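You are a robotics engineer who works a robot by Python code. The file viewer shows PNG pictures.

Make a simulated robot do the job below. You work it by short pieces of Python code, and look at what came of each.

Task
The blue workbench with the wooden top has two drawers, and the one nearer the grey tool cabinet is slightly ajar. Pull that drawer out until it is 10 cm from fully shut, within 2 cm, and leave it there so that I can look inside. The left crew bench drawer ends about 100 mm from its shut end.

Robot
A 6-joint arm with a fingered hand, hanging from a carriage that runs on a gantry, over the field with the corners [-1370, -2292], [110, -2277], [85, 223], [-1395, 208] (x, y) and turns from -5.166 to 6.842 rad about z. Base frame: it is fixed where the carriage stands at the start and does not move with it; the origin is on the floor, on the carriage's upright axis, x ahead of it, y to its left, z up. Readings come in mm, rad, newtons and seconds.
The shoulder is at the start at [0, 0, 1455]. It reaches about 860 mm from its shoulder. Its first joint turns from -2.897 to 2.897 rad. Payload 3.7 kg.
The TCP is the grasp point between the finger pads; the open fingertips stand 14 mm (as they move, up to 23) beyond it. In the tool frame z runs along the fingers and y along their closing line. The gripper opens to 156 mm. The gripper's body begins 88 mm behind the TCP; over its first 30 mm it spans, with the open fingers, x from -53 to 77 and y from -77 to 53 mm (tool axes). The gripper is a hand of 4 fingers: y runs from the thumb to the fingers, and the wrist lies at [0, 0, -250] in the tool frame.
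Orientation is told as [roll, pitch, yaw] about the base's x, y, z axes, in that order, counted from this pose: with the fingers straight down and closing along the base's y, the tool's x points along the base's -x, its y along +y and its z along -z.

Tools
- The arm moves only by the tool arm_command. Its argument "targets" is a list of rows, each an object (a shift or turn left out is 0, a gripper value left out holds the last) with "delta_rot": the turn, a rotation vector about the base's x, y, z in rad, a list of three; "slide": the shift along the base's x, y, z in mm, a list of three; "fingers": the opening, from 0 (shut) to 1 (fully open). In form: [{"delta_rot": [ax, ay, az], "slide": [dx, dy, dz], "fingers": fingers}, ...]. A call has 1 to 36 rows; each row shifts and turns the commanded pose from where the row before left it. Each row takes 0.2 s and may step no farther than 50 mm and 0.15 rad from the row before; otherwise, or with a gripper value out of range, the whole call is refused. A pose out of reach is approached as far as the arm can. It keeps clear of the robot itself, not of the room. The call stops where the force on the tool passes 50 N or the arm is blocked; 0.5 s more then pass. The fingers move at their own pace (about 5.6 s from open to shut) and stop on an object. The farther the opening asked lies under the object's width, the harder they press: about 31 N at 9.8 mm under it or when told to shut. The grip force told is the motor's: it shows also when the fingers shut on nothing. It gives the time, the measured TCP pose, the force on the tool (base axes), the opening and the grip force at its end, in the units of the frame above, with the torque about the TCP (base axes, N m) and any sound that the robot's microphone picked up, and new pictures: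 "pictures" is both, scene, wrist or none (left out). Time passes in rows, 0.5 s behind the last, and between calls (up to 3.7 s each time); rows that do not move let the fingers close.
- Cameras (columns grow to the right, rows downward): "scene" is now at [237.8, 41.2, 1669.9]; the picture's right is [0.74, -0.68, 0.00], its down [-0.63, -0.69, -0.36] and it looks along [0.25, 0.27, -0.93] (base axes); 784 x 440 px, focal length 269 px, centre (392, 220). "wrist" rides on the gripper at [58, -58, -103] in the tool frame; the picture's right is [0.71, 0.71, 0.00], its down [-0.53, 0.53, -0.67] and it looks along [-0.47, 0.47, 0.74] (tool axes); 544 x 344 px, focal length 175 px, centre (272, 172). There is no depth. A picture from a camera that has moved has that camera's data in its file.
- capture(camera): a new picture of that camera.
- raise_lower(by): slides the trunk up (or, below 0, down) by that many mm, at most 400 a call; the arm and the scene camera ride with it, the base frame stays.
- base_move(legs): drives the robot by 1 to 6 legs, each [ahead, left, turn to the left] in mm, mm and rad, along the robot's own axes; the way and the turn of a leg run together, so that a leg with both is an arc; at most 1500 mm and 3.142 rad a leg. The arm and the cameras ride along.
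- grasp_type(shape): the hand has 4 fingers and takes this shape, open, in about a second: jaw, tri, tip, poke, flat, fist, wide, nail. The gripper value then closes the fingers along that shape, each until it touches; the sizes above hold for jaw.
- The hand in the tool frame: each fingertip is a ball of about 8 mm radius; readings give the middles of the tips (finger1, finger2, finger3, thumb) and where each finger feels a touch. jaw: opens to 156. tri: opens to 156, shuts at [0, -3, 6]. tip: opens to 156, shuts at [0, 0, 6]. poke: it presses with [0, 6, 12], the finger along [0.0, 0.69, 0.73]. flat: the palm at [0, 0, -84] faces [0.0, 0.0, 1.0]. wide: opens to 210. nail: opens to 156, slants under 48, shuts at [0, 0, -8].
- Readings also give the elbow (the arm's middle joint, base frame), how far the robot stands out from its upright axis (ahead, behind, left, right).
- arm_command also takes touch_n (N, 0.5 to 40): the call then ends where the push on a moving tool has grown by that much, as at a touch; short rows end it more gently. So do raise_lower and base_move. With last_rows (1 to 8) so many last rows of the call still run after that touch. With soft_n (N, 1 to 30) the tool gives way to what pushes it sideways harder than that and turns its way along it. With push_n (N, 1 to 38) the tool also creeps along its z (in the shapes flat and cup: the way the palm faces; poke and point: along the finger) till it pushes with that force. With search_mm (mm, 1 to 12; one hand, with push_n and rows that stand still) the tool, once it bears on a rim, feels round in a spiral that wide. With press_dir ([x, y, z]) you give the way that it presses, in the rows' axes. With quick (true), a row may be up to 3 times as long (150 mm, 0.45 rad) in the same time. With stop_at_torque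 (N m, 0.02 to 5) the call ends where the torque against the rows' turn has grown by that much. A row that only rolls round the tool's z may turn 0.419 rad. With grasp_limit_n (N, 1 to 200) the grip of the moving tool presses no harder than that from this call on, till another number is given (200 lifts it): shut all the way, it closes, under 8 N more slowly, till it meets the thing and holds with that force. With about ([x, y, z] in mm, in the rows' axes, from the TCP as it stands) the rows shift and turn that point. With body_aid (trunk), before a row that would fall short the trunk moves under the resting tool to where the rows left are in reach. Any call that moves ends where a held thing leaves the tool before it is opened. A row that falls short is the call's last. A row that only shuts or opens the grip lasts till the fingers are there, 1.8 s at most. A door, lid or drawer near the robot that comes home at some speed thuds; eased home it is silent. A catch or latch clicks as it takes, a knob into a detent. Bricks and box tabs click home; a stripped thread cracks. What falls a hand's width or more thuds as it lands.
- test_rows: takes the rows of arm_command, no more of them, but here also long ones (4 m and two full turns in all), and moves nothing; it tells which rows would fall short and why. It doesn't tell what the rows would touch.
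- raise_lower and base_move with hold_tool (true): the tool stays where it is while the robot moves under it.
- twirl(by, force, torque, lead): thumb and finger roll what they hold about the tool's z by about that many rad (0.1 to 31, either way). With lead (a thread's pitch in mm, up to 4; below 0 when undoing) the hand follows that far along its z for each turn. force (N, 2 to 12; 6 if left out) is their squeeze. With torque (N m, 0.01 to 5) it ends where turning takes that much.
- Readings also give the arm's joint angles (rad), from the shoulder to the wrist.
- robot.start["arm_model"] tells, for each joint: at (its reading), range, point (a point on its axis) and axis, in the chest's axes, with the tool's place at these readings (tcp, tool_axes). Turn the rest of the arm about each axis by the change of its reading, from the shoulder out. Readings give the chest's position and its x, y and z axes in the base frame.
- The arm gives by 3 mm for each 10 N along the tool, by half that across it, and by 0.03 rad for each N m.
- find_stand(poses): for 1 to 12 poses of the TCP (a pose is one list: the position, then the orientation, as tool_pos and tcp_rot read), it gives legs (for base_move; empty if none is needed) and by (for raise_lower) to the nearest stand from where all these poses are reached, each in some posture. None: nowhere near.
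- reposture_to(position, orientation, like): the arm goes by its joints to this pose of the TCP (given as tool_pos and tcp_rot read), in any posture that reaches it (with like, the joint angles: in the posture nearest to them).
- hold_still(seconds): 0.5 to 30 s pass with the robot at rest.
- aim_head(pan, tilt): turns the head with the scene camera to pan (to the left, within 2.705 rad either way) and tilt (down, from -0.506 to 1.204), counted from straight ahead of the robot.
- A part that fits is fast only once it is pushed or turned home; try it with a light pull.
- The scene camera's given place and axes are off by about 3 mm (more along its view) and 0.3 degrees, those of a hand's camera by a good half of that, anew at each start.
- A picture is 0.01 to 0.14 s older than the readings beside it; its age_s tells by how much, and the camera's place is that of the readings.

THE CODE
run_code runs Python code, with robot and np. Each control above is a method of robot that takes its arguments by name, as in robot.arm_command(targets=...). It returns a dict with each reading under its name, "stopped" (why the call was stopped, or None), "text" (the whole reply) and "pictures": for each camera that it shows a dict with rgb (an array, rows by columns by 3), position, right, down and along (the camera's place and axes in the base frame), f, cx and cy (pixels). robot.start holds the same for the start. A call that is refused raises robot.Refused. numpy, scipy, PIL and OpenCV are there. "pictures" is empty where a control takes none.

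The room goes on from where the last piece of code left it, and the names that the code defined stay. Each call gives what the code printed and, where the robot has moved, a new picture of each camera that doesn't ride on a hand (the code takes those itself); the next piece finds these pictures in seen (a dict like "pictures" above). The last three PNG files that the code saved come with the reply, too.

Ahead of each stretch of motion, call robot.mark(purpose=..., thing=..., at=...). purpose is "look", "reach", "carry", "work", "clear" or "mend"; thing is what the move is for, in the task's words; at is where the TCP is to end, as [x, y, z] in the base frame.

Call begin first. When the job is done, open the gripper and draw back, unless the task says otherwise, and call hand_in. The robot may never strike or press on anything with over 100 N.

Request:
begin()

```text
The code runs in /workdir/runs/start0.
time: 0.0
tool_pos: [430.6, -79.8, 993.8]
tcp_rot: [-0.001, 0.0, 0.001]
contact_force: [-0.7, 0.0, 0.8]
wrist_torque: [0.0, 0.01, -0.03]
gripper_width: 155.9
finger_force: 0.1
shape: jaw
fingertips: [[86.3, 0.0, 6.5], [-0.2, 86.1, 6.5], [-85.8, -0.2, 5.7], [0.1, -86.0, 5.9]]
joint angles: [0.185, 0.463, 0.0, 1.534, 0.0, -1.997, -1.754]
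elbow: [179.3, -32.1, 1167.9]
trunk travel left (down, up): [-521.0, 158.0]
robot x, y, heading: [-0.9, -2.5, 0.002]
stands out: [526.0, 94.0, 94.0, 175.0]
chest position: [0.8, -0.1, 1455.0]
chest axes: [[1.0, 0.0, 0.0], [0.0, 1.0, 0.0], [0.0, 0.0, 1.0]]
head pan, tilt: [0.827, 1.201]
at 0 s; pictures: scene
```

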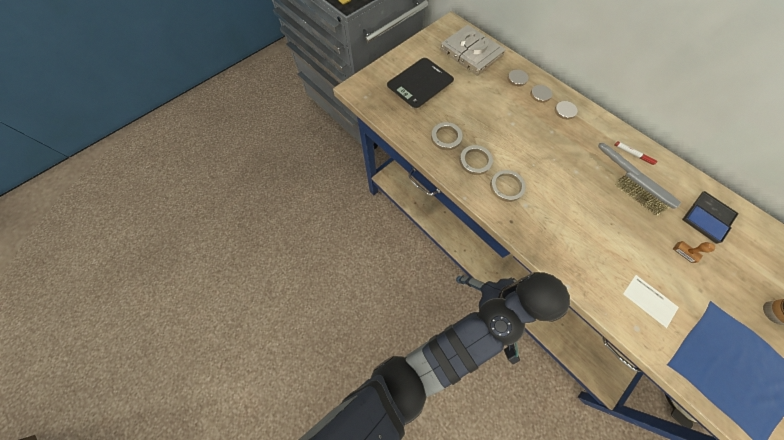

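```python
from PIL import Image
import json
for k,v in robot.start.items():
    if k not in('pictures','text'): print(k,v)
s=robot.capture(camera='scene'); w=robot.capture(camera='wrist')
print(s['text']); print(w['text'])
S0=s['pictures']['scene']; W0=w['pictures']['wrist']
for p in (S0,W0): print({k:v for k,v in p.items() if k!='rgb'})
Image.fromarray(S0['rgb']).resize((1568,880),Image.LANCZOS).save('s0.png')
Image.fromarray(S0['rgb']).crop((330,80,560,300)).resize((1150,1100),Image.LANCZOS).save('s0c.png')
Image.fromarray(W0['rgb']).resize((1088,688),Image.LANCZOS).save('w0.png')
```

```text
stopped None
time 0.0
tool_pos [430.6, -79.8, 993.8]
tcp_rot [-0.001, 0.0, 0.001]
contact_force [-0.7, 0.0, 0.8]
wrist_torque [0.0, 0.01, -0.03]
gripper_width 155.9
finger_force 0.1
shape jaw
fingertips [[86.3, 0.0, 6.5], [-0.2, 86.1, 6.5], [-85.8, -0.2, 5.7], [0.1, -86.0, 5.9]]
joint angles [0.185, 0.463, 0.0, 1.534, 0.0, -1.997, -1.754]
elbow [179.3, -32.1, 1167.9]
trunk travel left (down, up) [-521.0, 158.0]
robot x, y, heading [-0.9, -2.5, 0.002]
stands out [526.0, 94.0, 94.0, 175.0]
chest position [0.8, -0.1, 1455.0]
chest axes [[1.0, 0.0, 0.0], [0.0, 1.0, 0.0], [0.0, 0.0, 1.0]]
head pan, tilt [0.827, 1.201]
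arm_model {'at': [0.18413, 0.46181, 0.0, 1.53484, -0.00035, -1.99666, -1.75458], 'range': [[-2.86234, 2.86234], [-1.15192, 2.16421], [0.0, 0.0], [0.03491, 2.56563], [-1.46608, 1.46608], [-2.00713, 2.00713], [-3.00197, 3.00197]], 'point': [[0.0, 0.0, 98.4], [0.0, 0.0, 0.0], [44.6, -8.3, -91.1], [179.6, -33.4, -288.2], [366.1, -68.2, -240.7], [431.6, -80.4, -210.4], [431.6, -80.4, -280.4]], 'axis': [[0.0, 0.0, -1.0], [-0.1831, -0.9831, 0.0], [0.0, 0.0, 0.0], [-0.1831, -0.9831, 0.0], [0.4061, -0.0756, -0.9107], [-0.1829, -0.9831, 0.0001], [0.0, -0.0001, -1.0]], 'slides': [False, False, False, False, False, False, False], 'tcp': [431.6, -80.4, -460.8], 'tool_axes': [[-1.0, 0.0, 0.0], [0.0, 1.0, -0.0001], [0.0, -0.0001, -1.0]]}
taken
taken
{'position': array([ 237.8,   41.2, 1669.9]), 'right': array([ 0.7361, -0.6769,  0.    ]), 'down': array([-0.6309, -0.686 , -0.3624]), 'along': array([ 0.2453,  0.2667, -0.932 ]), 'f': 269.0, 'cx': 392.0, 'cy': 220.0, 'age_s': 0.036}
{'position': array([ 373.3, -138.9, 1097.9]), 'right': array([-7.063e-01,  7.079e-01,  2.000e-04]), 'down': array([0.5268, 0.5254, 0.6682]), 'along': array([ 0.473,  0.472, -0.744]), 'f': 174.9, 'cx': 272.0, 'cy': 172.0, 'age_s': 0.02}
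at 0 s; pictures: s0.png, s0c.png, w0.png
```

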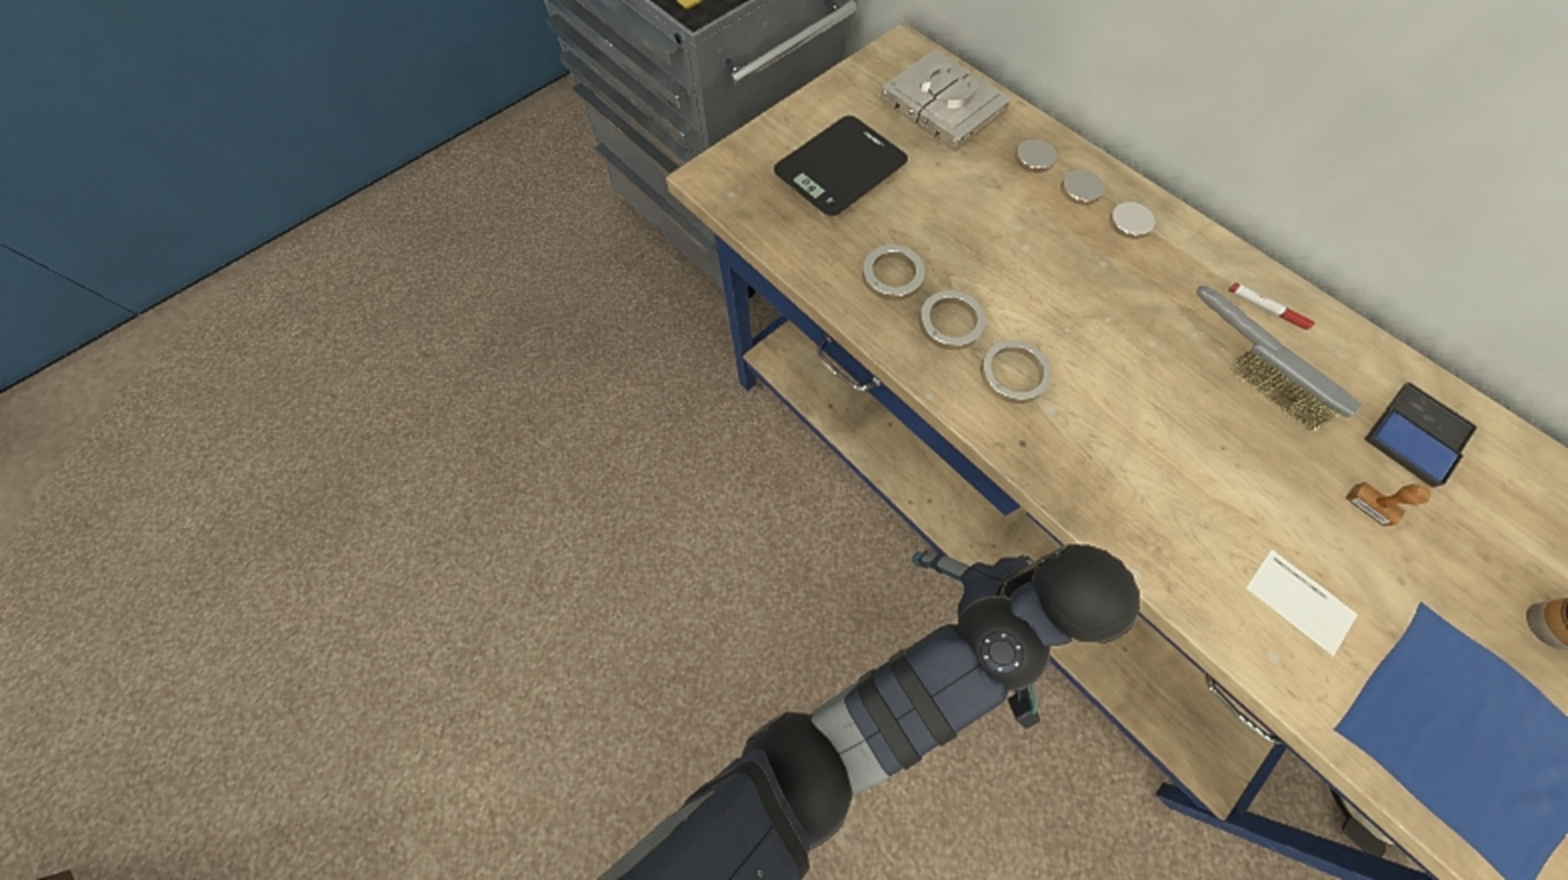

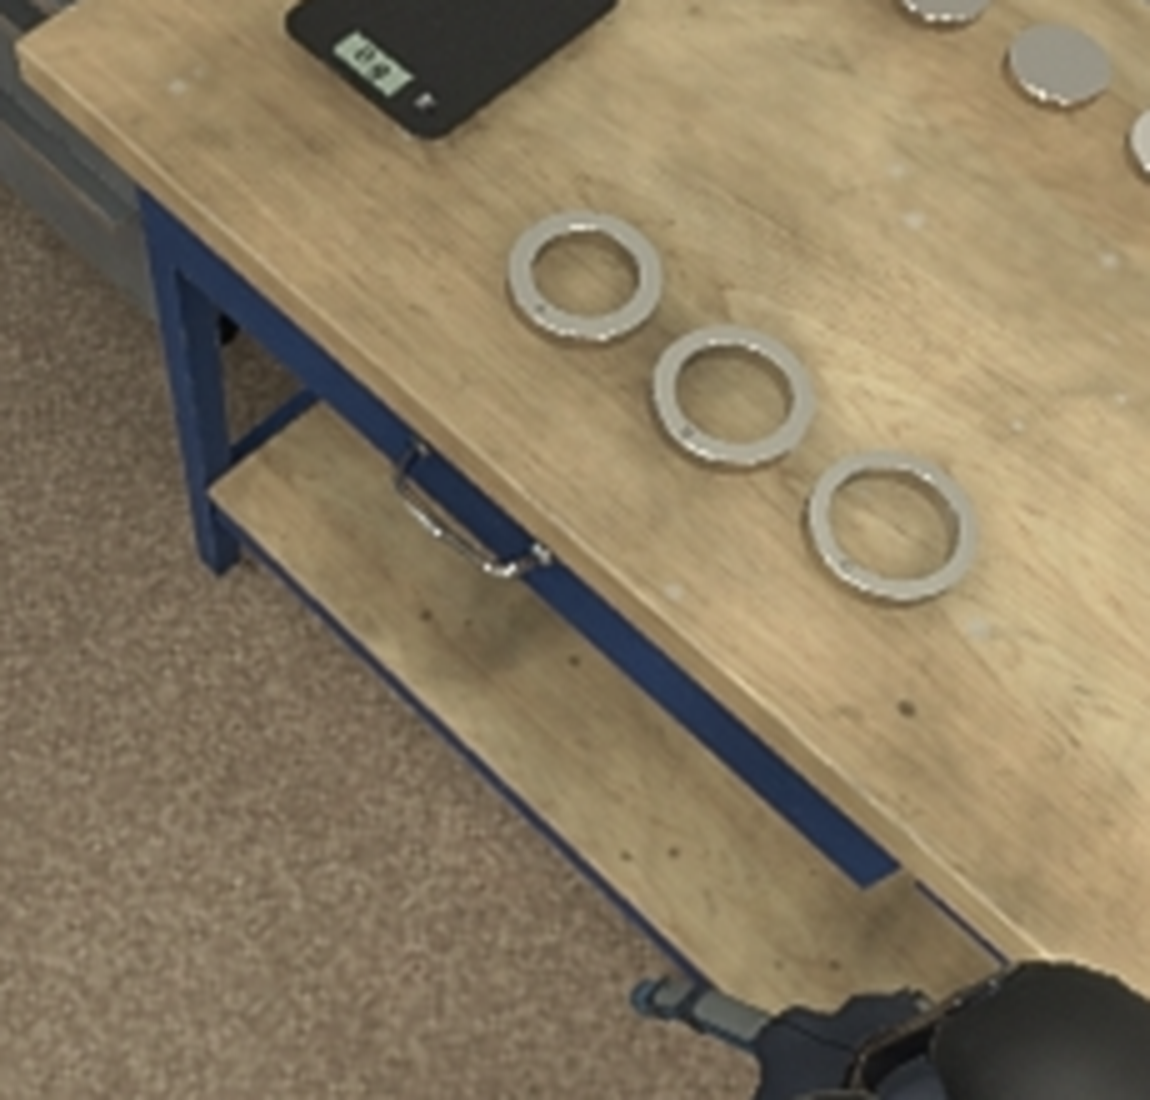

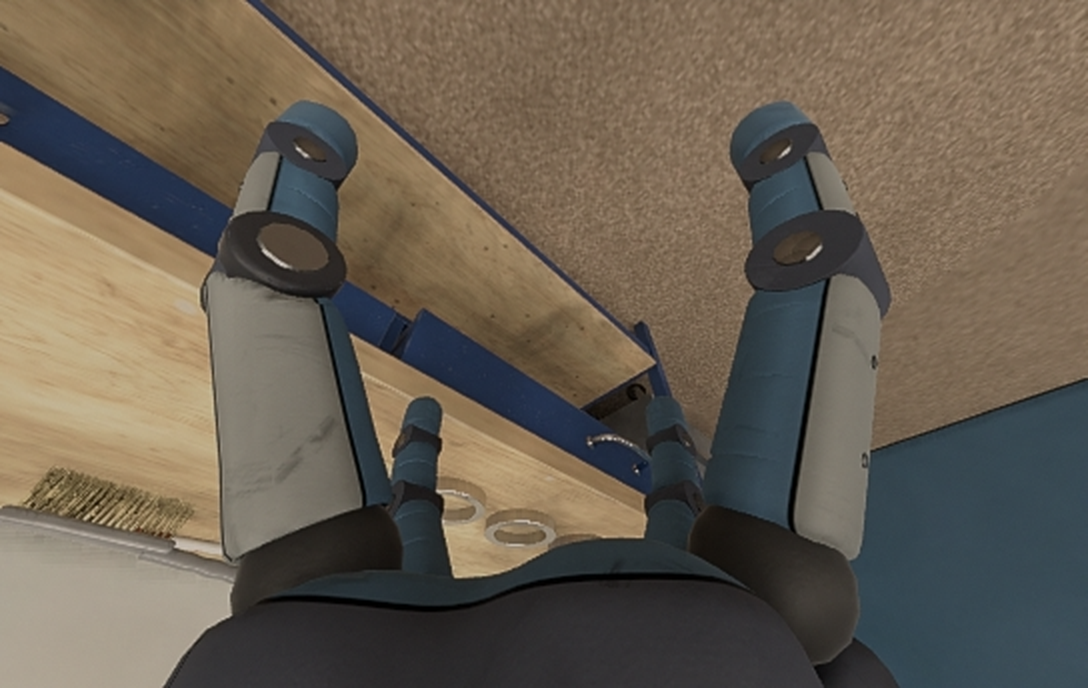

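```python
from PIL import ImageDraw
def crop(P,box,sc,name,grid=10):
    im=Image.fromarray(P['rgb']).crop(box).resize(((box[2]-box[0])*sc,(box[3]-box[1])*sc),Image.BICUBIC)
    d=ImageDraw.Draw(im)
    for x in range((box[0]//grid+1)*grid,box[2],grid):
        d.line([((x-box[0])*sc,0),((x-box[0])*sc,8)],fill='yellow'); d.text(((x-box[0])*sc+2,8),str(x),fill='yellow')
    for y in range((box[1]//grid+1)*grid,box[3],grid):
        d.line([(0,(y-box[1])*sc),(8,(y-box[1])*sc)],fill='yellow'); d.text((10,(y-box[1])*sc-5),str(y),fill='yellow')
    im.save(name)
def ray(P,u,v):
    d=P['along']+P['right']*(u-P['cx'])/P['f']+P['down']*(v-P['cy'])/P['f']
    return np.array(P['position'],float),d/np.linalg.norm(d)
def tri(*rs):
    A=np.zeros((3,3));b=np.zeros(3)
    for o,d in rs:
        M=np.eye(3)-np.outer(d,d);A+=M;b+=M@o
    p=np.linalg.solve(A,b)
    return p.round(1),[round(float(np.linalg.norm(np.cross(p-o,d))),1) for o,d in rs]
def onp(P,u,v,ax,val):
    o,d=ray(P,u,v); return (o+d*(val-o[ax])/d[ax]).round(1)
def proj(P,p):
    q=np.array(p,float)-P['position']; z=q@P['along']
    return np.array([P['cx']+P['f']*(q@P['right'])/z,P['cy']+P['f']*(q@P['down'])/z])
crop(W0,(170,130,350,280),7,'a.png')
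crop(S0,(395,155,455,210),18,'b.png')
crop(S0,(480,220,680,400),6,'c.png')
```

```text
at 0 s; pictures: a.png, b.png, c.png
```

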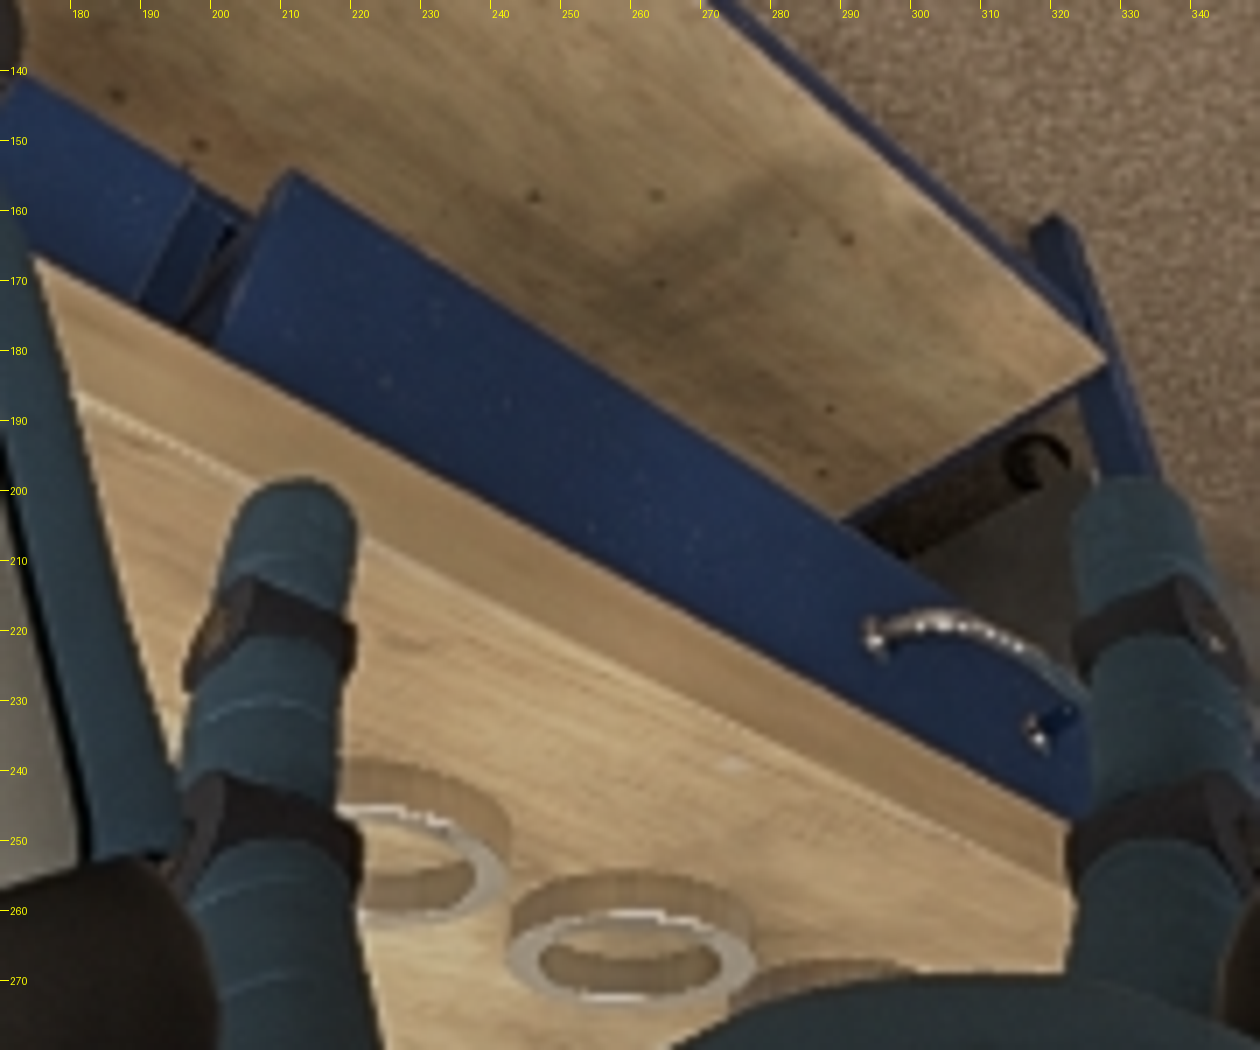

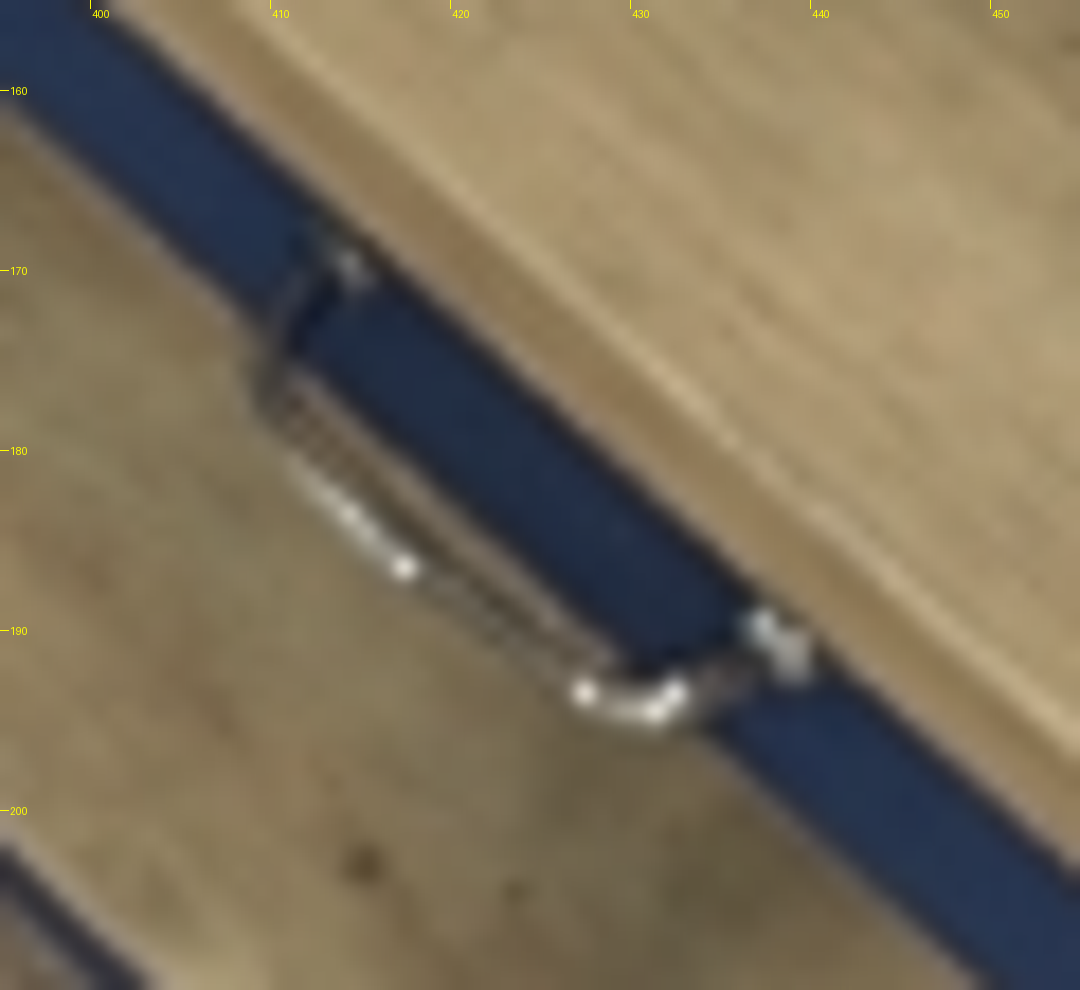

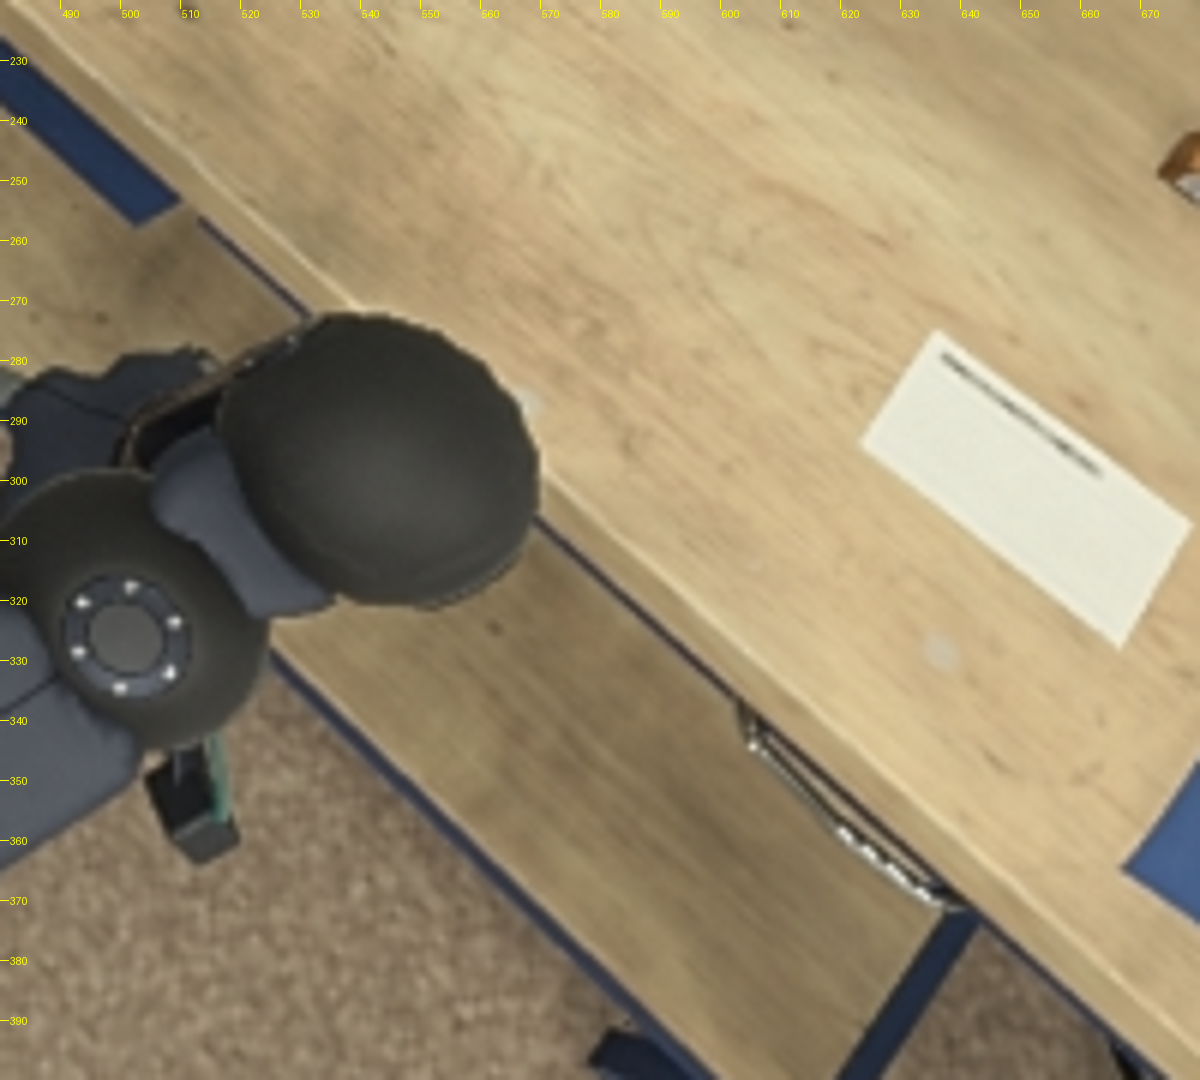

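```python
print('foot R',tri(ray(S0,438.3,191),ray(W0,295,221.3)))
print('foot L',tri(ray(S0,414,169.5),ray(W0,318,234.5)))
print('corner',tri(ray(S0,502.7,257.7),ray(W0,211.7,154)))
print('ring3',tri(ray(S0,508.3,185),ray(W0,260.3,266.8)))
print('spot',tri(ray(S0,464.7,198.3),ray(W0,274.8,239.3)))
print('knot',tri(ray(S0,511.3,221.8),ray(W0,227.5,221.7)))
print('shelf corner',tri(ray(S0,371.6,178.4),ray(W0,328,181)))
for z in (840,860,880,900):
    print(z,[onp(S0,u,v,2,z) for u,v in [(334,89.5),(408.5,155),(455,197.5),(540,272),(600,327.5),(680,397)]], [onp(W0,u,v,2,z) for u,v in [(181,187),(222,207.5),(322,257)]])
```

```text
foot R (array([673.1, 263.9, 784.1]), [1.1, 1.1])
foot L (array([672.5, 391.2, 781.5]), [1.2, 1.2])
corner (array([677.1, -60.9, 727.4]), [2.1, 2.1])
ring3 (array([707.8, 110.8, 970.5]), [38.8, 38.8])
spot (array([667.8, 163. , 883.4]), [1.4, 1.4])
knot (array([695.7,  21. , 890.2]), [17.5, 17.5])
shelf corner (array([702. , 728.8, 249.7]), [1.1, 1.1])
840 [array([668.7, 859.3, 840. ]), array([673.1, 425.4, 840. ]), array([670.8, 193.6, 840. ]), array([ 675.4, -156.2,  840. ]), array([ 671.2, -367.9,  840. ]), array([ 676.2, -603.6,  840. ])] [array([705.9, -83. , 840. ]), array([704.7,  20.6, 840. ]), array([697.6, 433.1, 840. ])]
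860 [array([658.3, 839.6, 860. ]), array([662.6, 416.2, 860. ]), array([660.4, 189.9, 860. ]), array([ 664.8, -151.4,  860. ]), array([ 660.8, -358.1,  860. ]), array([ 665.6, -588.1,  860. ])] [array([680.1, -87.4, 860. ]), array([679. ,   8.2, 860. ]), array([672.4, 388.7, 860. ])]
880 [array([648. , 819.9, 880. ]), array([652.1, 406.9, 880. ]), array([649.9, 186.2, 880. ]), array([ 654.3, -146.7,  880. ]), array([ 650.3, -348.2,  880. ]), array([ 655. , -572.5,  880. ])] [array([654.3, -91.7, 880. ]), array([653.3,  -4.1, 880. ]), array([647.3, 344.4, 880. ])]
900 [array([637.6, 800.2, 900. ]), array([641.6, 397.6, 900. ]), array([639.5, 182.6, 900. ]), array([ 643.7, -141.9,  900. ]), array([ 639.9, -338.3,  900. ]), array([ 644.5, -557. ,  900. ])] [array([628.5, -96. , 900. ]), array([627.6, -16.5, 900. ]), array([622.1, 300. , 900. ])]
at 0 s; pictures: none, as the robot has not moved
```

```python
from scipy.ndimage import map_coordinates
def edge(P,p0,p1,half=3,n=25,ch=None):
    im=P['rgb'].astype(float); g=im[...,0]*0.5+im[...,1]*0.5 if ch is None else ch(im)
    p0=np.array(p0,float);p1=np.array(p1,float);t=(p1-p0)/np.linalg.norm(p1-p0);nn=np.array([-t[1],t[0]])
    out=[]
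    for a in np.linspace(0,1,n):
        c=p0+(p1-p0)*a; s=np.arange(-half,half+.01,0.1)
        pts=c+s[:,None]*nn
        v=np.mean([map_coordinates(g,[pts[:,1]-.5+k*t[1],pts[:,0]-.5+k*t[0]],order=3) for k in(-1,0,1)],0)
        d=np.abs(np.gradient(v)); i=d.argmax(); m=(np.abs(s-s[i])<0.8)
        out.append(c+nn*(s[m]*d[m]**2).sum()/(d[m]**2).sum())
    out=np.array(out); c=out.mean(0); u,s_,vt=np.linalg.svd(out-c); d=vt[0]
    a=c+d*((out[0]-c)@d); b=c+d*((out[-1]-c)@d)
    return a,b,np.std((out-c)@vt[1])
def plane(P,a,b):
    o,d1=ray(P,*a);_,d2=ray(P,*b);n=np.cross(d1,d2);n/=np.linalg.norm(n);return n,n@o
def line_at(pl,y):
    A=np.array([[n[0],n[2]] for n,c in pl]);b=np.array([c-n[1]*y for n,c in pl]);return np.linalg.lstsq(A,b,rcond=None)[0].round(1)
eL_s=edge(S0,(440,200.5),(498,253.8),2.5); eL_s2=edge(S0,(372,140),(405,169.5),2.5)
eL_w=edge(W0,(216,156.8),(285,201),2.5)
eR_w=edge(W0,(5,37),(108,100),3); eR_w2=edge(W0,(177,142.5),(194,153.5),2.5)
eR_s=edge(S0,(572,310),(598,333.7),1.0); eR_s2=edge(S0,(515,259.4),(528,271),1.0)
for e in (eL_s,eL_s2,eL_w,eR_w,eR_w2,eR_s,eR_s2): print(e)
for y in (-60,100,300): print('L',y,line_at([plane(S0,eL_s2[0],eL_s[1]),plane(W0,*eL_w[:2])],y))
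for y in (-300,-200,-80): print('R',y,line_at([plane(S0,eR_s2[0],eR_s[1]),plane(W0,eR_w[0],eR_w2[1])],y))
for z in (727,730):
  print([onp(W0,*p,2,z) for p in (*eL_w[:2],*eR_w[:2],*eR_w2[:2])])
  print([onp(S0,*p,2,z) for p in (*eL_s2[:2],*eL_s[:2],*eR_s[:2],*eR_s2[:2])])
print('handle L',[onp(S0,u,v,2,783) for u,v in [(410,176),(414.5,182.5),(419,186.3),(423,189.3),(427.5,192.5),(431,193.7)]])
print('handle R',[onp(S0,u,v,2,783) for u,v in [(606,343.5),(613,351),(621,358),(629,364),(636,368.7)]])
print('handle L w',[onp(W0,u,v,2,783) for u,v in [(300,219),(305,219),(310,220),(315,222),(320,225),(324,228)]])
```

```text
(array([439.69205203, 200.83508038]), array([497.99535283, 253.80528646]), np.float64(0.03175564505413902))
(array([372.04027287, 139.95497662]), array([405.00660787, 169.49244934]), np.float64(0.5596908431870982))
(array([216.00563866, 156.78981057]), array([284.70857521, 201.45535763]), np.float64(0.05963986793939212))
(array([ 5.47787582, 36.21896434]), array([108.09640572,  99.843221  ]), np.float64(0.05493879461573218))
(array([176.99893783, 142.49624185]), array([194.28887799, 153.05034004]), np.float64(0.06181451226226274))
(array([571.98744601, 310.01325483]), array([598.19981705, 333.48102838]), np.float64(0.025294612325350775))
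(array([515.1742226 , 259.20475999]), array([528.16925638, 270.81030813]), np.float64(0.01911820710433827))
L -60 [681.1 720.2]
L 100 [679.1 720.9]
L 300 [676.5 721.9]
R -300 [711.8 721.5]
R -200 [711.1 721.1]
R -80 [710.4 720.6]
[array([675.4, -46.6, 727. ]), array([673.1, 220.5, 727. ]), array([ 708.2, -436.8,  727. ]), array([ 707. , -287.3,  727. ]), array([ 705.7, -139.4,  727. ]), array([704.8, -93.2, 727. ])]
[array([670.7, 637.3, 727. ]), array([673.6, 437.1, 727. ]), array([675.6, 244.7, 727. ]), array([677.7, -42. , 727. ]), array([ 709.3, -331. ,  727. ]), array([ 710.1, -429.5,  727. ]), array([707.3, -95.9, 727. ]), array([ 707.9, -152.5,  727. ])]
[array([672.9, -47.3, 730. ]), array([670.7, 217.6, 730. ]), array([ 705.5, -434.4,  730. ]), array([ 704.3, -286.1,  730. ]), array([ 703. , -139.4,  730. ]), array([702.1, -93.6, 730. ])]
[array([669.4, 635.4, 730. ]), array([672.3, 435.9, 730. ]), array([674.2, 244. , 730. ]), array([676.3, -41.7, 730. ]), array([ 707.8, -329.8,  730. ]), array([ 708.6, -428. ,  730. ]), array([705.8, -95.5, 730. ]), array([ 706.4, -151.9,  730. ])]
handle L [array([642. , 380.2, 783. ]), array([635. , 348.8, 783. ]), array([636.2, 326. , 783. ]), array([638.2, 307.1, 783. ]), array([641.1, 286.5, 783. ]), array([647. , 274.3, 783. ])]
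handle R [array([ 674.8, -432.6,  783. ]), array([ 672.1, -457.7,  783. ]), array([ 672.8, -483.6,  783. ]), array([ 675.8, -507.7,  783. ]), array([ 679.7, -527.8,  783. ])]
handle L w [array([653.1, 266.4, 783. ]), array([641.8, 277.7, 783. ]), array([634. , 293.6, 783. ]), array([629.6, 314.6, 783. ]), array([628.5, 341.2, 783. ]), array([629.8, 366.5, 783. ])]
at 0 s; pictures: none, as the robot has not moved
```

```python
from scipy.spatial.transform import Rotation as Rot, Slerp
from scipy.optimize import least_squares
AM=robot.start['arm_model']
R0=np.diag([-1.,1,-1])
def rpy2R(r): return Rot.from_euler('xyz',r).as_matrix()@R0
def R2rpy(R): return Rot.from_matrix(R@R0.T).as_euler('xyz')
def fk(q):
    T=np.eye(4);pts=[]
    for i in range(7):
        p=np.array(AM['point'][i]);a=np.array(AM['axis'][i]);pts.append((T@np.r_[p,1])[:3])
        if np.linalg.norm(a)<.5: continue
        R=Rot.from_rotvec(a/np.linalg.norm(a)*(q[i]-AM['at'][i])).as_matrix();M=np.eye(4);M[:3,:3]=R;M[:3,3]=p-R@p;T=T@M
    return (T@np.r_[AM['tcp'],1])[:3],T[:3,:3]@np.array(AM['tool_axes']).T,np.array(pts)
idx=[0,1,3,4,5,6];rg=np.array(AM['range'])[idx]
def ik(p,R,chest,q0):
    def f(x):
        q=np.zeros(7);q[idx]=x;pp,RR,_=fk(q)
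        return np.r_[pp+chest-p,300*Rot.from_matrix(RR@R.T).as_rotvec()]
    r=least_squares(f,np.clip(np.array(q0)[idx],rg[:,0]+1e-4,rg[:,1]-1e-4),bounds=(rg[:,0],rg[:,1]));q=np.zeros(7);q[idx]=r.x
    return q,np.linalg.norm(r.fun)
def graspR(tilt,sgn,yaw=0.01):
    z=np.array([np.cos(tilt),0,-np.sin(tilt)]);y=sgn*np.array([np.sin(tilt),0,np.cos(tilt)]);x=np.cross(y,z)
    return Rot.from_euler('z',yaw).as_matrix()@np.c_[x,y,z]
H=np.array([634,328,783.])
for ch in ([0,0,1055],[0,0,1105],[0,200,1155],[0,200,1245],[-60,200,1155]):
  for tilt in (0,.3,.5):
    for sg in (1,-1):
        R=graspR(tilt,sg);o=[]
        for p in (H,H-[70,0,0]-80*R[:,2]):
            best=min((ik(p,R,np.array(ch),[-.5,.3,0,1.3,0,0,j]) for j in(-2,0,2)),key=lambda t:round(t[1],1))
            o.append((best[0].round(2).tolist(),round(best[1],1)))
        print(ch,tilt,sg,o)
R=graspR(.3,-1)
print(robot.find_stand(poses=[[*map(float,p),*map(float,R2rpy(R))] for p in (H,H-[70,0,0],H-[70,0,0]-80*R[:,2])])['text'])
```

```text
[0, 0, 1055] 0 1 [([-0.81, 0.76, 0.0, 0.74, 0.8, 0.05, 0.05], np.float64(0.0)), ([-1.11, 0.41, 0.0, 1.42, 1.12, -0.12, -0.24], np.float64(0.0))]
[0, 0, 1055] 0 -1 [([-0.82, 0.84, 0.0, 0.55, 0.83, 0.13, -3.0], np.float64(8.5)), ([-1.11, 0.41, 0.0, 1.42, 1.12, -0.12, 2.91], np.float64(0.0))]
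[0, 0, 1055] 0.3 1 [([-0.8, 0.79, 0.0, 0.99, 0.85, -0.44, -0.16], np.float64(0.0)), ([-1.09, 0.57, 0.0, 1.62, 1.35, -0.52, -0.63], np.float64(0.0))]
[0, 0, 1055] 0.3 -1 [([-0.8, 0.79, 0.0, 0.99, 0.85, -0.44, 2.98], np.float64(0.0)), ([-1.09, 0.57, 0.0, 1.62, 1.35, -0.52, 2.51], np.float64(0.0))]
[0, 0, 1055] 0.5 1 [([-0.78, 0.89, 0.0, 0.96, 0.91, -0.69, -0.26], np.float64(0.0)), ([-1.03, 0.71, 0.0, 1.57, 1.47, -0.71, -0.8], np.float64(19.3))]
[0, 0, 1055] 0.5 -1 [([-0.78, 0.89, 0.0, 0.96, 0.91, -0.69, 2.88], np.float64(0.0)), ([-1.03, 0.71, 0.0, 1.57, 1.47, -0.71, 2.34], np.float64(19.3))]
[0, 0, 1105] 0 1 [([-0.81, 0.88, 0.0, 0.29, 0.82, 0.27, 0.29], np.float64(7.7)), ([-1.11, 0.41, 0.0, 1.2, 1.1, -0.02, -0.04], np.float64(0.0))]
[0, 0, 1105] 0 -1 [([-0.81, 0.88, 0.0, 0.29, 0.82, 0.27, -2.85], np.float64(7.7)), ([-1.11, 0.38, 0.0, 1.32, 1.09, -0.08, 3.0], np.float64(14.6))]
[0, 0, 1105] 0.3 1 [([-0.79, 0.78, 0.0, 0.8, 0.78, -0.31, -0.01], np.float64(0.0)), ([-1.09, 0.49, 0.0, 1.5, 1.24, -0.47, -0.42], np.float64(0.0))]
[0, 0, 1105] 0.3 -1 [([-0.8, 0.92, 0.0, 0.47, 0.79, -0.16, -3.0], np.float64(16.3)), ([-1.09, 0.49, 0.0, 1.5, 1.24, -0.47, 2.72], np.float64(0.0))]
[0, 0, 1105] 0.5 1 [([-0.77, 0.85, 0.0, 0.84, 0.81, -0.59, -0.1], np.float64(0.0)), ([-1.04, 0.65, 0.0, 1.53, 1.44, -0.71, -0.7], np.float64(0.0))]
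[0, 0, 1105] 0.5 -1 [([-0.77, 0.84, 0.0, 0.89, 0.82, -0.61, 3.0], np.float64(6.1)), ([-1.04, 0.65, 0.0, 1.53, 1.44, -0.71, 2.45], np.float64(0.0))]
[0, 200, 1155] 0 1 [([-0.38, 0.35, 0.0, 1.11, 0.37, 0.11, 0.04], np.float64(0.0)), ([-0.66, -0.07, 0.0, 1.66, 0.65, -0.01, -0.01], np.float64(0.0))]
[0, 200, 1155] 0 -1 [([-0.42, 0.4, 0.0, 0.95, 0.45, 0.23, -3.0], np.float64(21.3)), ([-0.69, -0.07, 0.0, 1.76, 0.7, -0.13, 3.0], np.float64(27.7))]
[0, 200, 1155] 0.3 1 [([-0.38, 0.36, 0.0, 1.38, 0.39, -0.45, -0.06], np.float64(0.0)), ([-0.65, -0.0, 0.0, 1.98, 0.77, -0.61, -0.29], np.float64(0.0))]
[0, 200, 1155] 0.3 -1 [([-0.4, 0.36, 0.0, 1.41, 0.46, -0.5, 3.0], np.float64(16.4)), ([-0.65, -0.0, 0.0, 1.98, 0.77, -0.61, 2.85], np.float64(0.0))]
[0, 200, 1155] 0.5 1 [([-0.37, 0.43, 0.0, 1.43, 0.44, -0.77, -0.14], np.float64(0.0)), ([-0.65, 0.19, 0.0, 2.06, 1.13, -0.95, -0.71], np.float64(0.0))]
[0, 200, 1155] 0.5 -1 [([-0.37, 0.43, 0.0, 1.43, 0.44, -0.77, 3.0], np.float64(0.0)), ([-0.65, 0.19, 0.0, 2.06, 1.13, -0.95, 2.44], np.float64(0.0))]
[0, 200, 1245] 0 1 [([-0.39, 0.6, 0.0, 0.28, 0.46, 0.62, 0.29], np.float64(9.6)), ([-0.67, 0.02, 0.0, 1.18, 0.69, 0.29, 0.24], np.float64(0.0))]
[0, 200, 1245] 0 -1 [([-0.39, 0.6, 0.0, 0.28, 0.46, 0.62, -2.85], np.float64(9.6)), ([-0.67, 0.02, 0.0, 1.18, 0.69, 0.29, -2.91], np.float64(0.0))]
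[0, 200, 1245] 0.3 1 [([-0.37, 0.4, 0.0, 0.95, 0.34, -0.1, 0.07], np.float64(0.0)), ([-0.62, -0.04, 0.0, 1.66, 0.62, -0.34, -0.03], np.float64(0.0))]
[0, 200, 1245] 0.3 -1 [([-0.39, 0.44, 0.0, 0.84, 0.38, -0.02, -3.0], np.float64(14.9)), ([-0.66, -0.02, 0.0, 1.72, 0.71, -0.43, 3.0], np.float64(22.5))]
[0, 200, 1245] 0.5 1 [([-0.35, 0.43, 0.0, 1.09, 0.33, -0.45, 0.02], np.float64(0.0)), ([-0.58, 0.04, 0.0, 1.81, 0.69, -0.72, -0.2], np.float64(0.0))]
[0, 200, 1245] 0.5 -1 [([-0.34, 0.45, 0.0, 0.99, 0.3, -0.36, -3.0], np.float64(30.9)), ([-0.58, 0.04, 0.0, 1.81, 0.69, -0.72, 2.94], np.float64(0.0))]
[-60, 200, 1155] 0 1 [([-0.33, 0.6, 0.0, 0.66, 0.33, 0.29, 0.1], np.float64(0.0)), ([-0.51, 0.08, 0.0, 1.49, 0.5, 0.0, 0.0], np.float64(0.0))]
[-60, 200, 1155] 0 -1 [([-0.34, 0.65, 0.0, 0.54, 0.36, 0.36, -3.0], np.float64(6.1)), ([-0.55, 0.12, 0.0, 1.33, 0.57, 0.15, -3.0], np.float64(31.2))]
[-60, 200, 1155] 0.3 1 [([-0.32, 0.55, 0.0, 1.04, 0.31, -0.33, -0.01], np.float64(0.0)), ([-0.51, 0.14, 0.0, 1.8, 0.59, -0.61, -0.21], np.float64(0.0))]
[-60, 200, 1155] 0.3 -1 [([-0.35, 0.54, 0.0, 1.15, 0.39, -0.43, 3.0], np.float64(32.2)), ([-0.51, 0.14, 0.0, 1.8, 0.59, -0.61, 2.93], np.float64(0.0))]
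[-60, 200, 1155] 0.5 1 [([-0.31, 0.62, 0.0, 1.1, 0.33, -0.64, -0.05], np.float64(0.0)), ([-0.51, 0.29, 0.0, 1.86, 0.83, -0.96, -0.47], np.float64(0.0))]
[-60, 200, 1155] 0.5 -1 [([-0.34, 0.62, 0.0, 1.14, 0.41, -0.68, 3.0], np.float64(17.8)), ([-0.51, 0.29, 0.0, 1.86, 0.83, -0.96, 2.67], np.float64(0.0))]
legs: [[82.2, 147.0, 0.0]]
by: -300.0
at 0 s; pictures: scene
```

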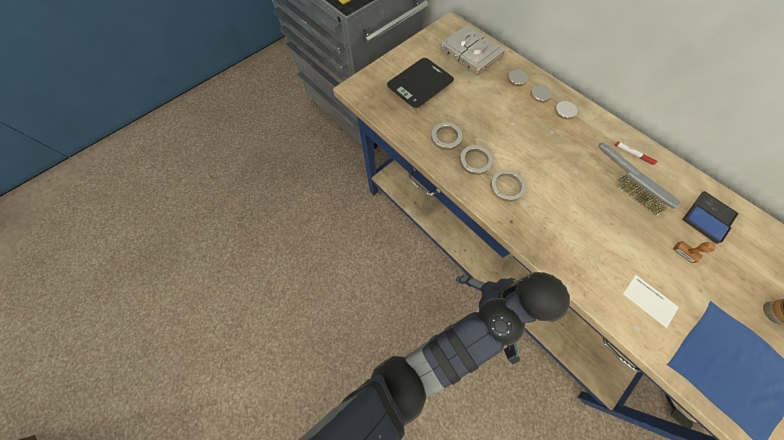

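```python
RG=graspR(.35,1); PRE=H-85*RG[:,2]
robot.mark(purpose='reach',thing='handle of the left bench drawer',at=[float(v) for v in PRE])
r=robot.base_move(legs=[[0,190,0]]); print(r['text']); S1=r['pictures']['scene']
W1=robot.capture(camera='wrist')['pictures']['wrist']
r=robot.raise_lower(by=-200); print(r['text'])
S2=robot.capture(camera='scene')['pictures']['scene']; W2=robot.capture(camera='wrist')['pictures']['wrist']
def path(p0,Ra,p1,Rb,n,f=None,ease=True):
    t=np.linspace(0,1,n+1); s=(0.5*t+0.5*(3*t**2-2*t**3)) if ease else t
    rv=Rot.from_matrix(Rb@Ra.T).as_rotvec(); d=np.array(p1,float)-p0; rows=[]
    for k in np.diff(s):
        row={'slide':(d*k).tolist(),'delta_rot':(rv*k).tolist()}
        if f is not None: row['fingers']=f
        rows.append(row)
    return rows
rows=path(np.array(r['tool_pos']),rpy2R(r['tcp_rot']),PRE,RG,20,0.33)
print(robot.test_rows(targets=rows)['text'])
Image.fromarray(W2['rgb']).resize((1088,688),Image.LANCZOS).save('w2.png')
c=proj(S2,H).astype(int); crop(S2,(c[0]-35,c[1]-35,c[0]+40,c[1]+30),14,'b.png')
```

```text
time: 1.7
tool_pos: [430.4, 104.8, 993.7]
tcp_rot: [-0.001, 0.0, 0.001]
contact_force: [-0.5, -0.2, -0.1]
wrist_torque: [0.0, 0.01, 0.0]
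gripper_width: 155.9
finger_force: 0.0
shape: jaw
fingertips: [[86.3, 0.0, 6.5], [-0.2, 86.1, 6.5], [-85.8, -0.2, 5.7], [0.1, -86.0, 5.9]]
joint angles: [0.185, 0.463, 0.0, 1.536, 0.0, -1.997, -1.754]
elbow: [179.1, 151.0, 1167.4]
trunk travel left (down, up): [-521.0, 158.0]
robot x, y, heading: [3.8, 187.3, 0.001]
stands out: [526.0, 94.0, 94.0, 175.0]
chest position: [-0.7, 185.6, 1454.1]
chest axes: [[1.0, 0.0, 0.0], [0.0, 1.0, 0.0], [0.0, 0.0, 1.0]]
head pan, tilt: [0.827, 1.201]
time: 4.7
tool_pos: [431.2, 106.0, 794.8]
tcp_rot: [-0.001, 0.0, 0.001]
contact_force: [0.5, -0.2, -0.1]
wrist_torque: [0.04, -0.01, 0.01]
gripper_width: 155.9
finger_force: 0.1
shape: jaw
fingertips: [[86.3, 0.0, 6.5], [-0.2, 86.1, 6.5], [-85.8, -0.2, 5.7], [0.1, -86.0, 5.9]]
joint angles: [0.185, 0.461, 0.0, 1.538, 0.0, -1.998, -1.754]
elbow: [178.7, 154.6, 964.8]
trunk travel left (down, up): [-321.0, 358.0]
robot x, y, heading: [1.3, 188.1, -0.003]
stands out: [526.0, 94.0, 94.0, 175.0]
chest position: [-0.9, 186.7, 1256.1]
chest axes: [[1.0, 0.0, 0.0], [0.0, 1.0, 0.0], [0.0, 0.0, 1.0]]
head pan, tilt: [0.827, 1.201]
would fall short: row 9, 10, 11, 12, 13, 14, 15, 16, 17, 18, 19, 20 (row 9: joint 4 at its end (1 is at the shoulder); short by 16.0 mm and 0.122 rad; another posture of the arm reaches the last pose; with body_aid the robot looks for a place from which the rows are in reach)
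fingertips at the last pose, as now bent (base frame): [[559.0, 413.0, 809.0], [589.0, 327.0, 890.0], [561.0, 241.0, 809.0], [531.0, 327.0, 728.0]]
at 5 s; pictures: scene, w2.png, b.png
```

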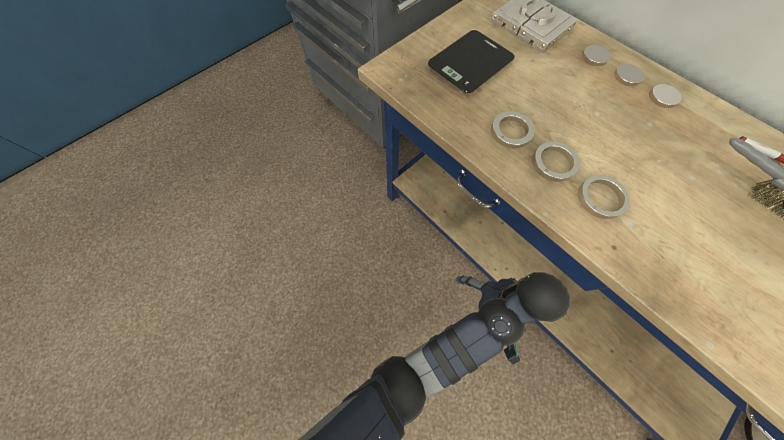

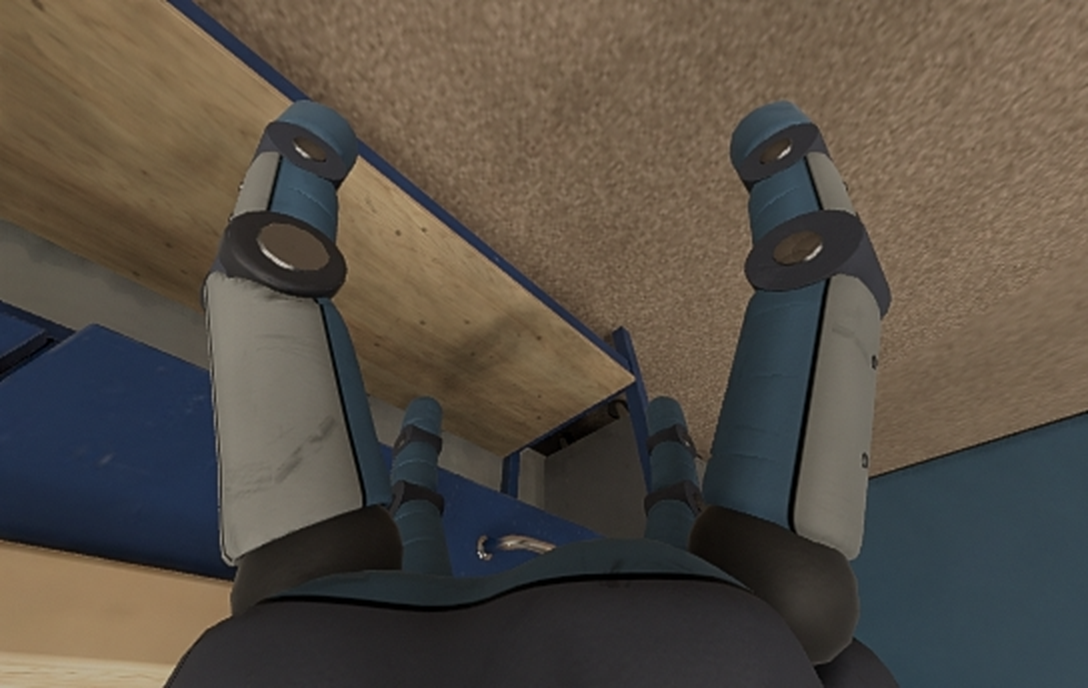

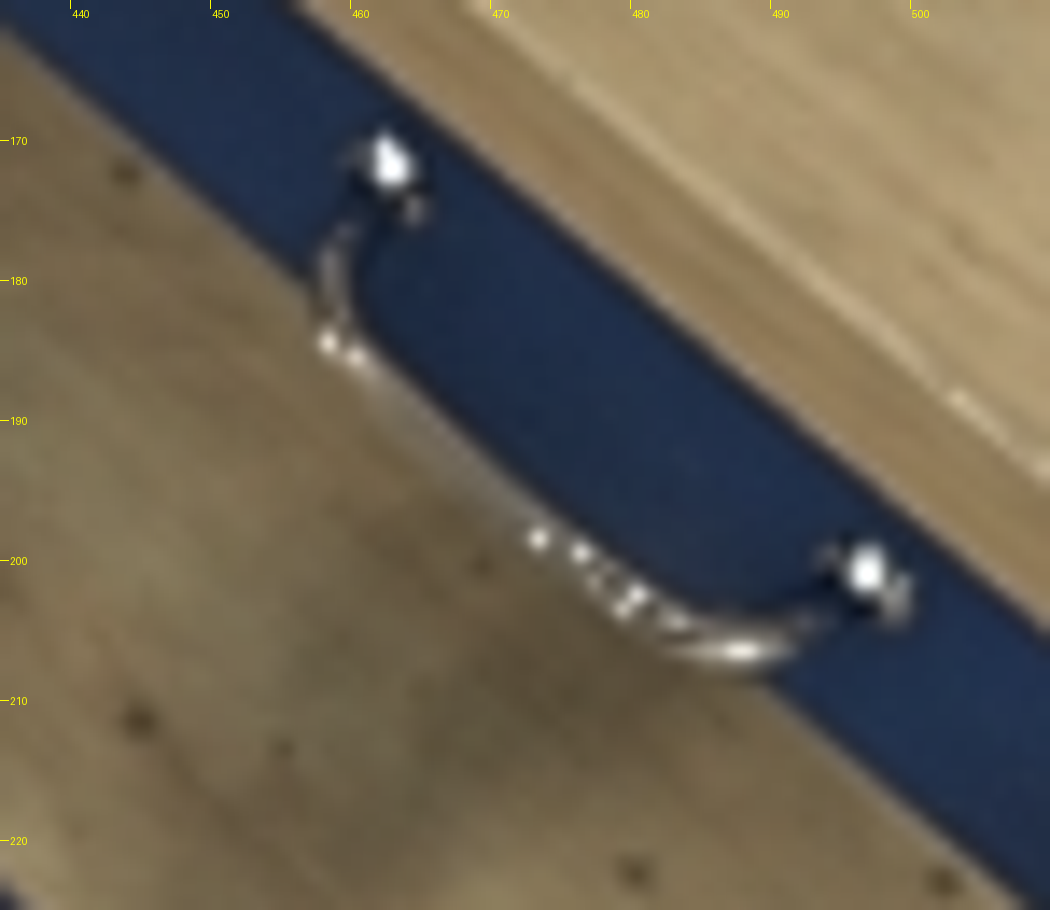

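```python
print('foot R',tri(ray(S0,438.3,191),ray(W0,295,221.3),ray(S2,496.7,201.5),ray(W2,242,273.5)))
print('foot L',tri(ray(S0,414,169.5),ray(W0,318,234.5),ray(S2,462.7,172.8)))
print([onp(S2,u,v,2,782) for u,v in [(459.5,184),(464,190),(470,195.3),(473.5,198),(479,202),(484,205),(488,205.7)]])
chest=np.array(r['chest position']); qa=np.array(r['joint angles'])
qb,e=ik(PRE,RG,chest,[-.5,.2,0,1.4,.5,-.3,0]); print(qb.round(3),e)
print(ik(H+6*RG[:,2],RG,chest,qb), ik(H-[70,0,0]-70*RG[:,2],RG,chest,qb))
tips=np.array([[123,0,0],[-123,0,0],[0,94,14],[0,-94,14],[58,-58,-103]])
poses=[]
for s in np.linspace(0,1,25):
    p,R,_=fk(qa+(qb-qa)*s);p=p+chest;poses.append((p,R))
    print(round(s,2),p.round(),'max x',(p+tips@R.T)[:,0].max().round())
rows=[{'slide':(b[0]-a[0]).tolist(),'delta_rot':Rot.from_matrix(b[1]@a[1].T).as_rotvec().tolist(),'fingers':.33} for a,b in zip(poses,poses[1:])]
print(robot.test_rows(targets=rows)['text'])
```

```text
foot R (array([674.8, 266.6, 780.4]), [2.5, 1.3, 0.4, 2.1])
foot L (array([673.9, 393.3, 780. ]), [1.8, 1.3, 1.3])
[array([638.6, 375.3, 782. ]), array([633.6, 353.4, 782. ]), array([633.6, 330.5, 782. ]), array([634.4, 318.1, 782. ]), array([636.4, 299.3, 782. ]), array([639.6, 283.8, 782. ]), array([646.2, 274.8, 782. ])]
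[-0.509  0.162  0.     1.433  0.504 -0.371 -0.012] 4.26861580502985e-12
(array([-0.39034384,  0.47109439,  0.        ,  0.83200267,  0.35795487,
       -0.10014903,  0.09902948]), np.float64(2.3165400316044598e-12)) (array([-0.62722915,  0.02009188,  0.        ,  1.59202471,  0.62632974,
       -0.38360009, -0.02559427]), np.float64(4.2479465659661333e-13))
0.0 [430. 106. 796.] max x 553.0
0.04 [443. 117. 790.] max x 566.0
0.08 [455. 128. 784.] max x 576.0
0.12 [466. 140. 779.] max x 586.0
0.17 [477. 151. 775.] max x 594.0
0.21 [488. 162. 771.] max x 600.0
0.25 [497. 172. 768.] max x 606.0
0.29 [506. 183. 766.] max x 610.0
0.33 [515. 194. 764.] max x 613.0
0.38 [522. 204. 763.] max x 614.0
0.42 [529. 214. 762.] max x 615.0
0.46 [536. 224. 763.] max x 614.0
0.5 [542. 233. 763.] max x 613.0
0.54 [547. 242. 764.] max x 611.0
0.58 [551. 251. 766.] max x 617.0
0.62 [555. 260. 768.] max x 621.0
0.67 [558. 268. 771.] max x 624.0
0.71 [560. 277. 775.] max x 626.0
0.75 [561. 285. 779.] max x 626.0
0.79 [562. 292. 783.] max x 624.0
0.83 [562. 300. 788.] max x 622.0
0.88 [561. 307. 793.] max x 618.0
0.92 [560. 314. 799.] max x 613.0
0.96 [557. 321. 805.] max x 607.0
1.0 [554. 327. 812.] max x 600.0
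every row is in reach
fingertips at the last pose, as now bent (base frame): [[560.0, 413.0, 808.0], [590.0, 328.0, 889.0], [562.0, 242.0, 808.0], [531.0, 327.0, 727.0]]
at 5 s; pictures: scene
```

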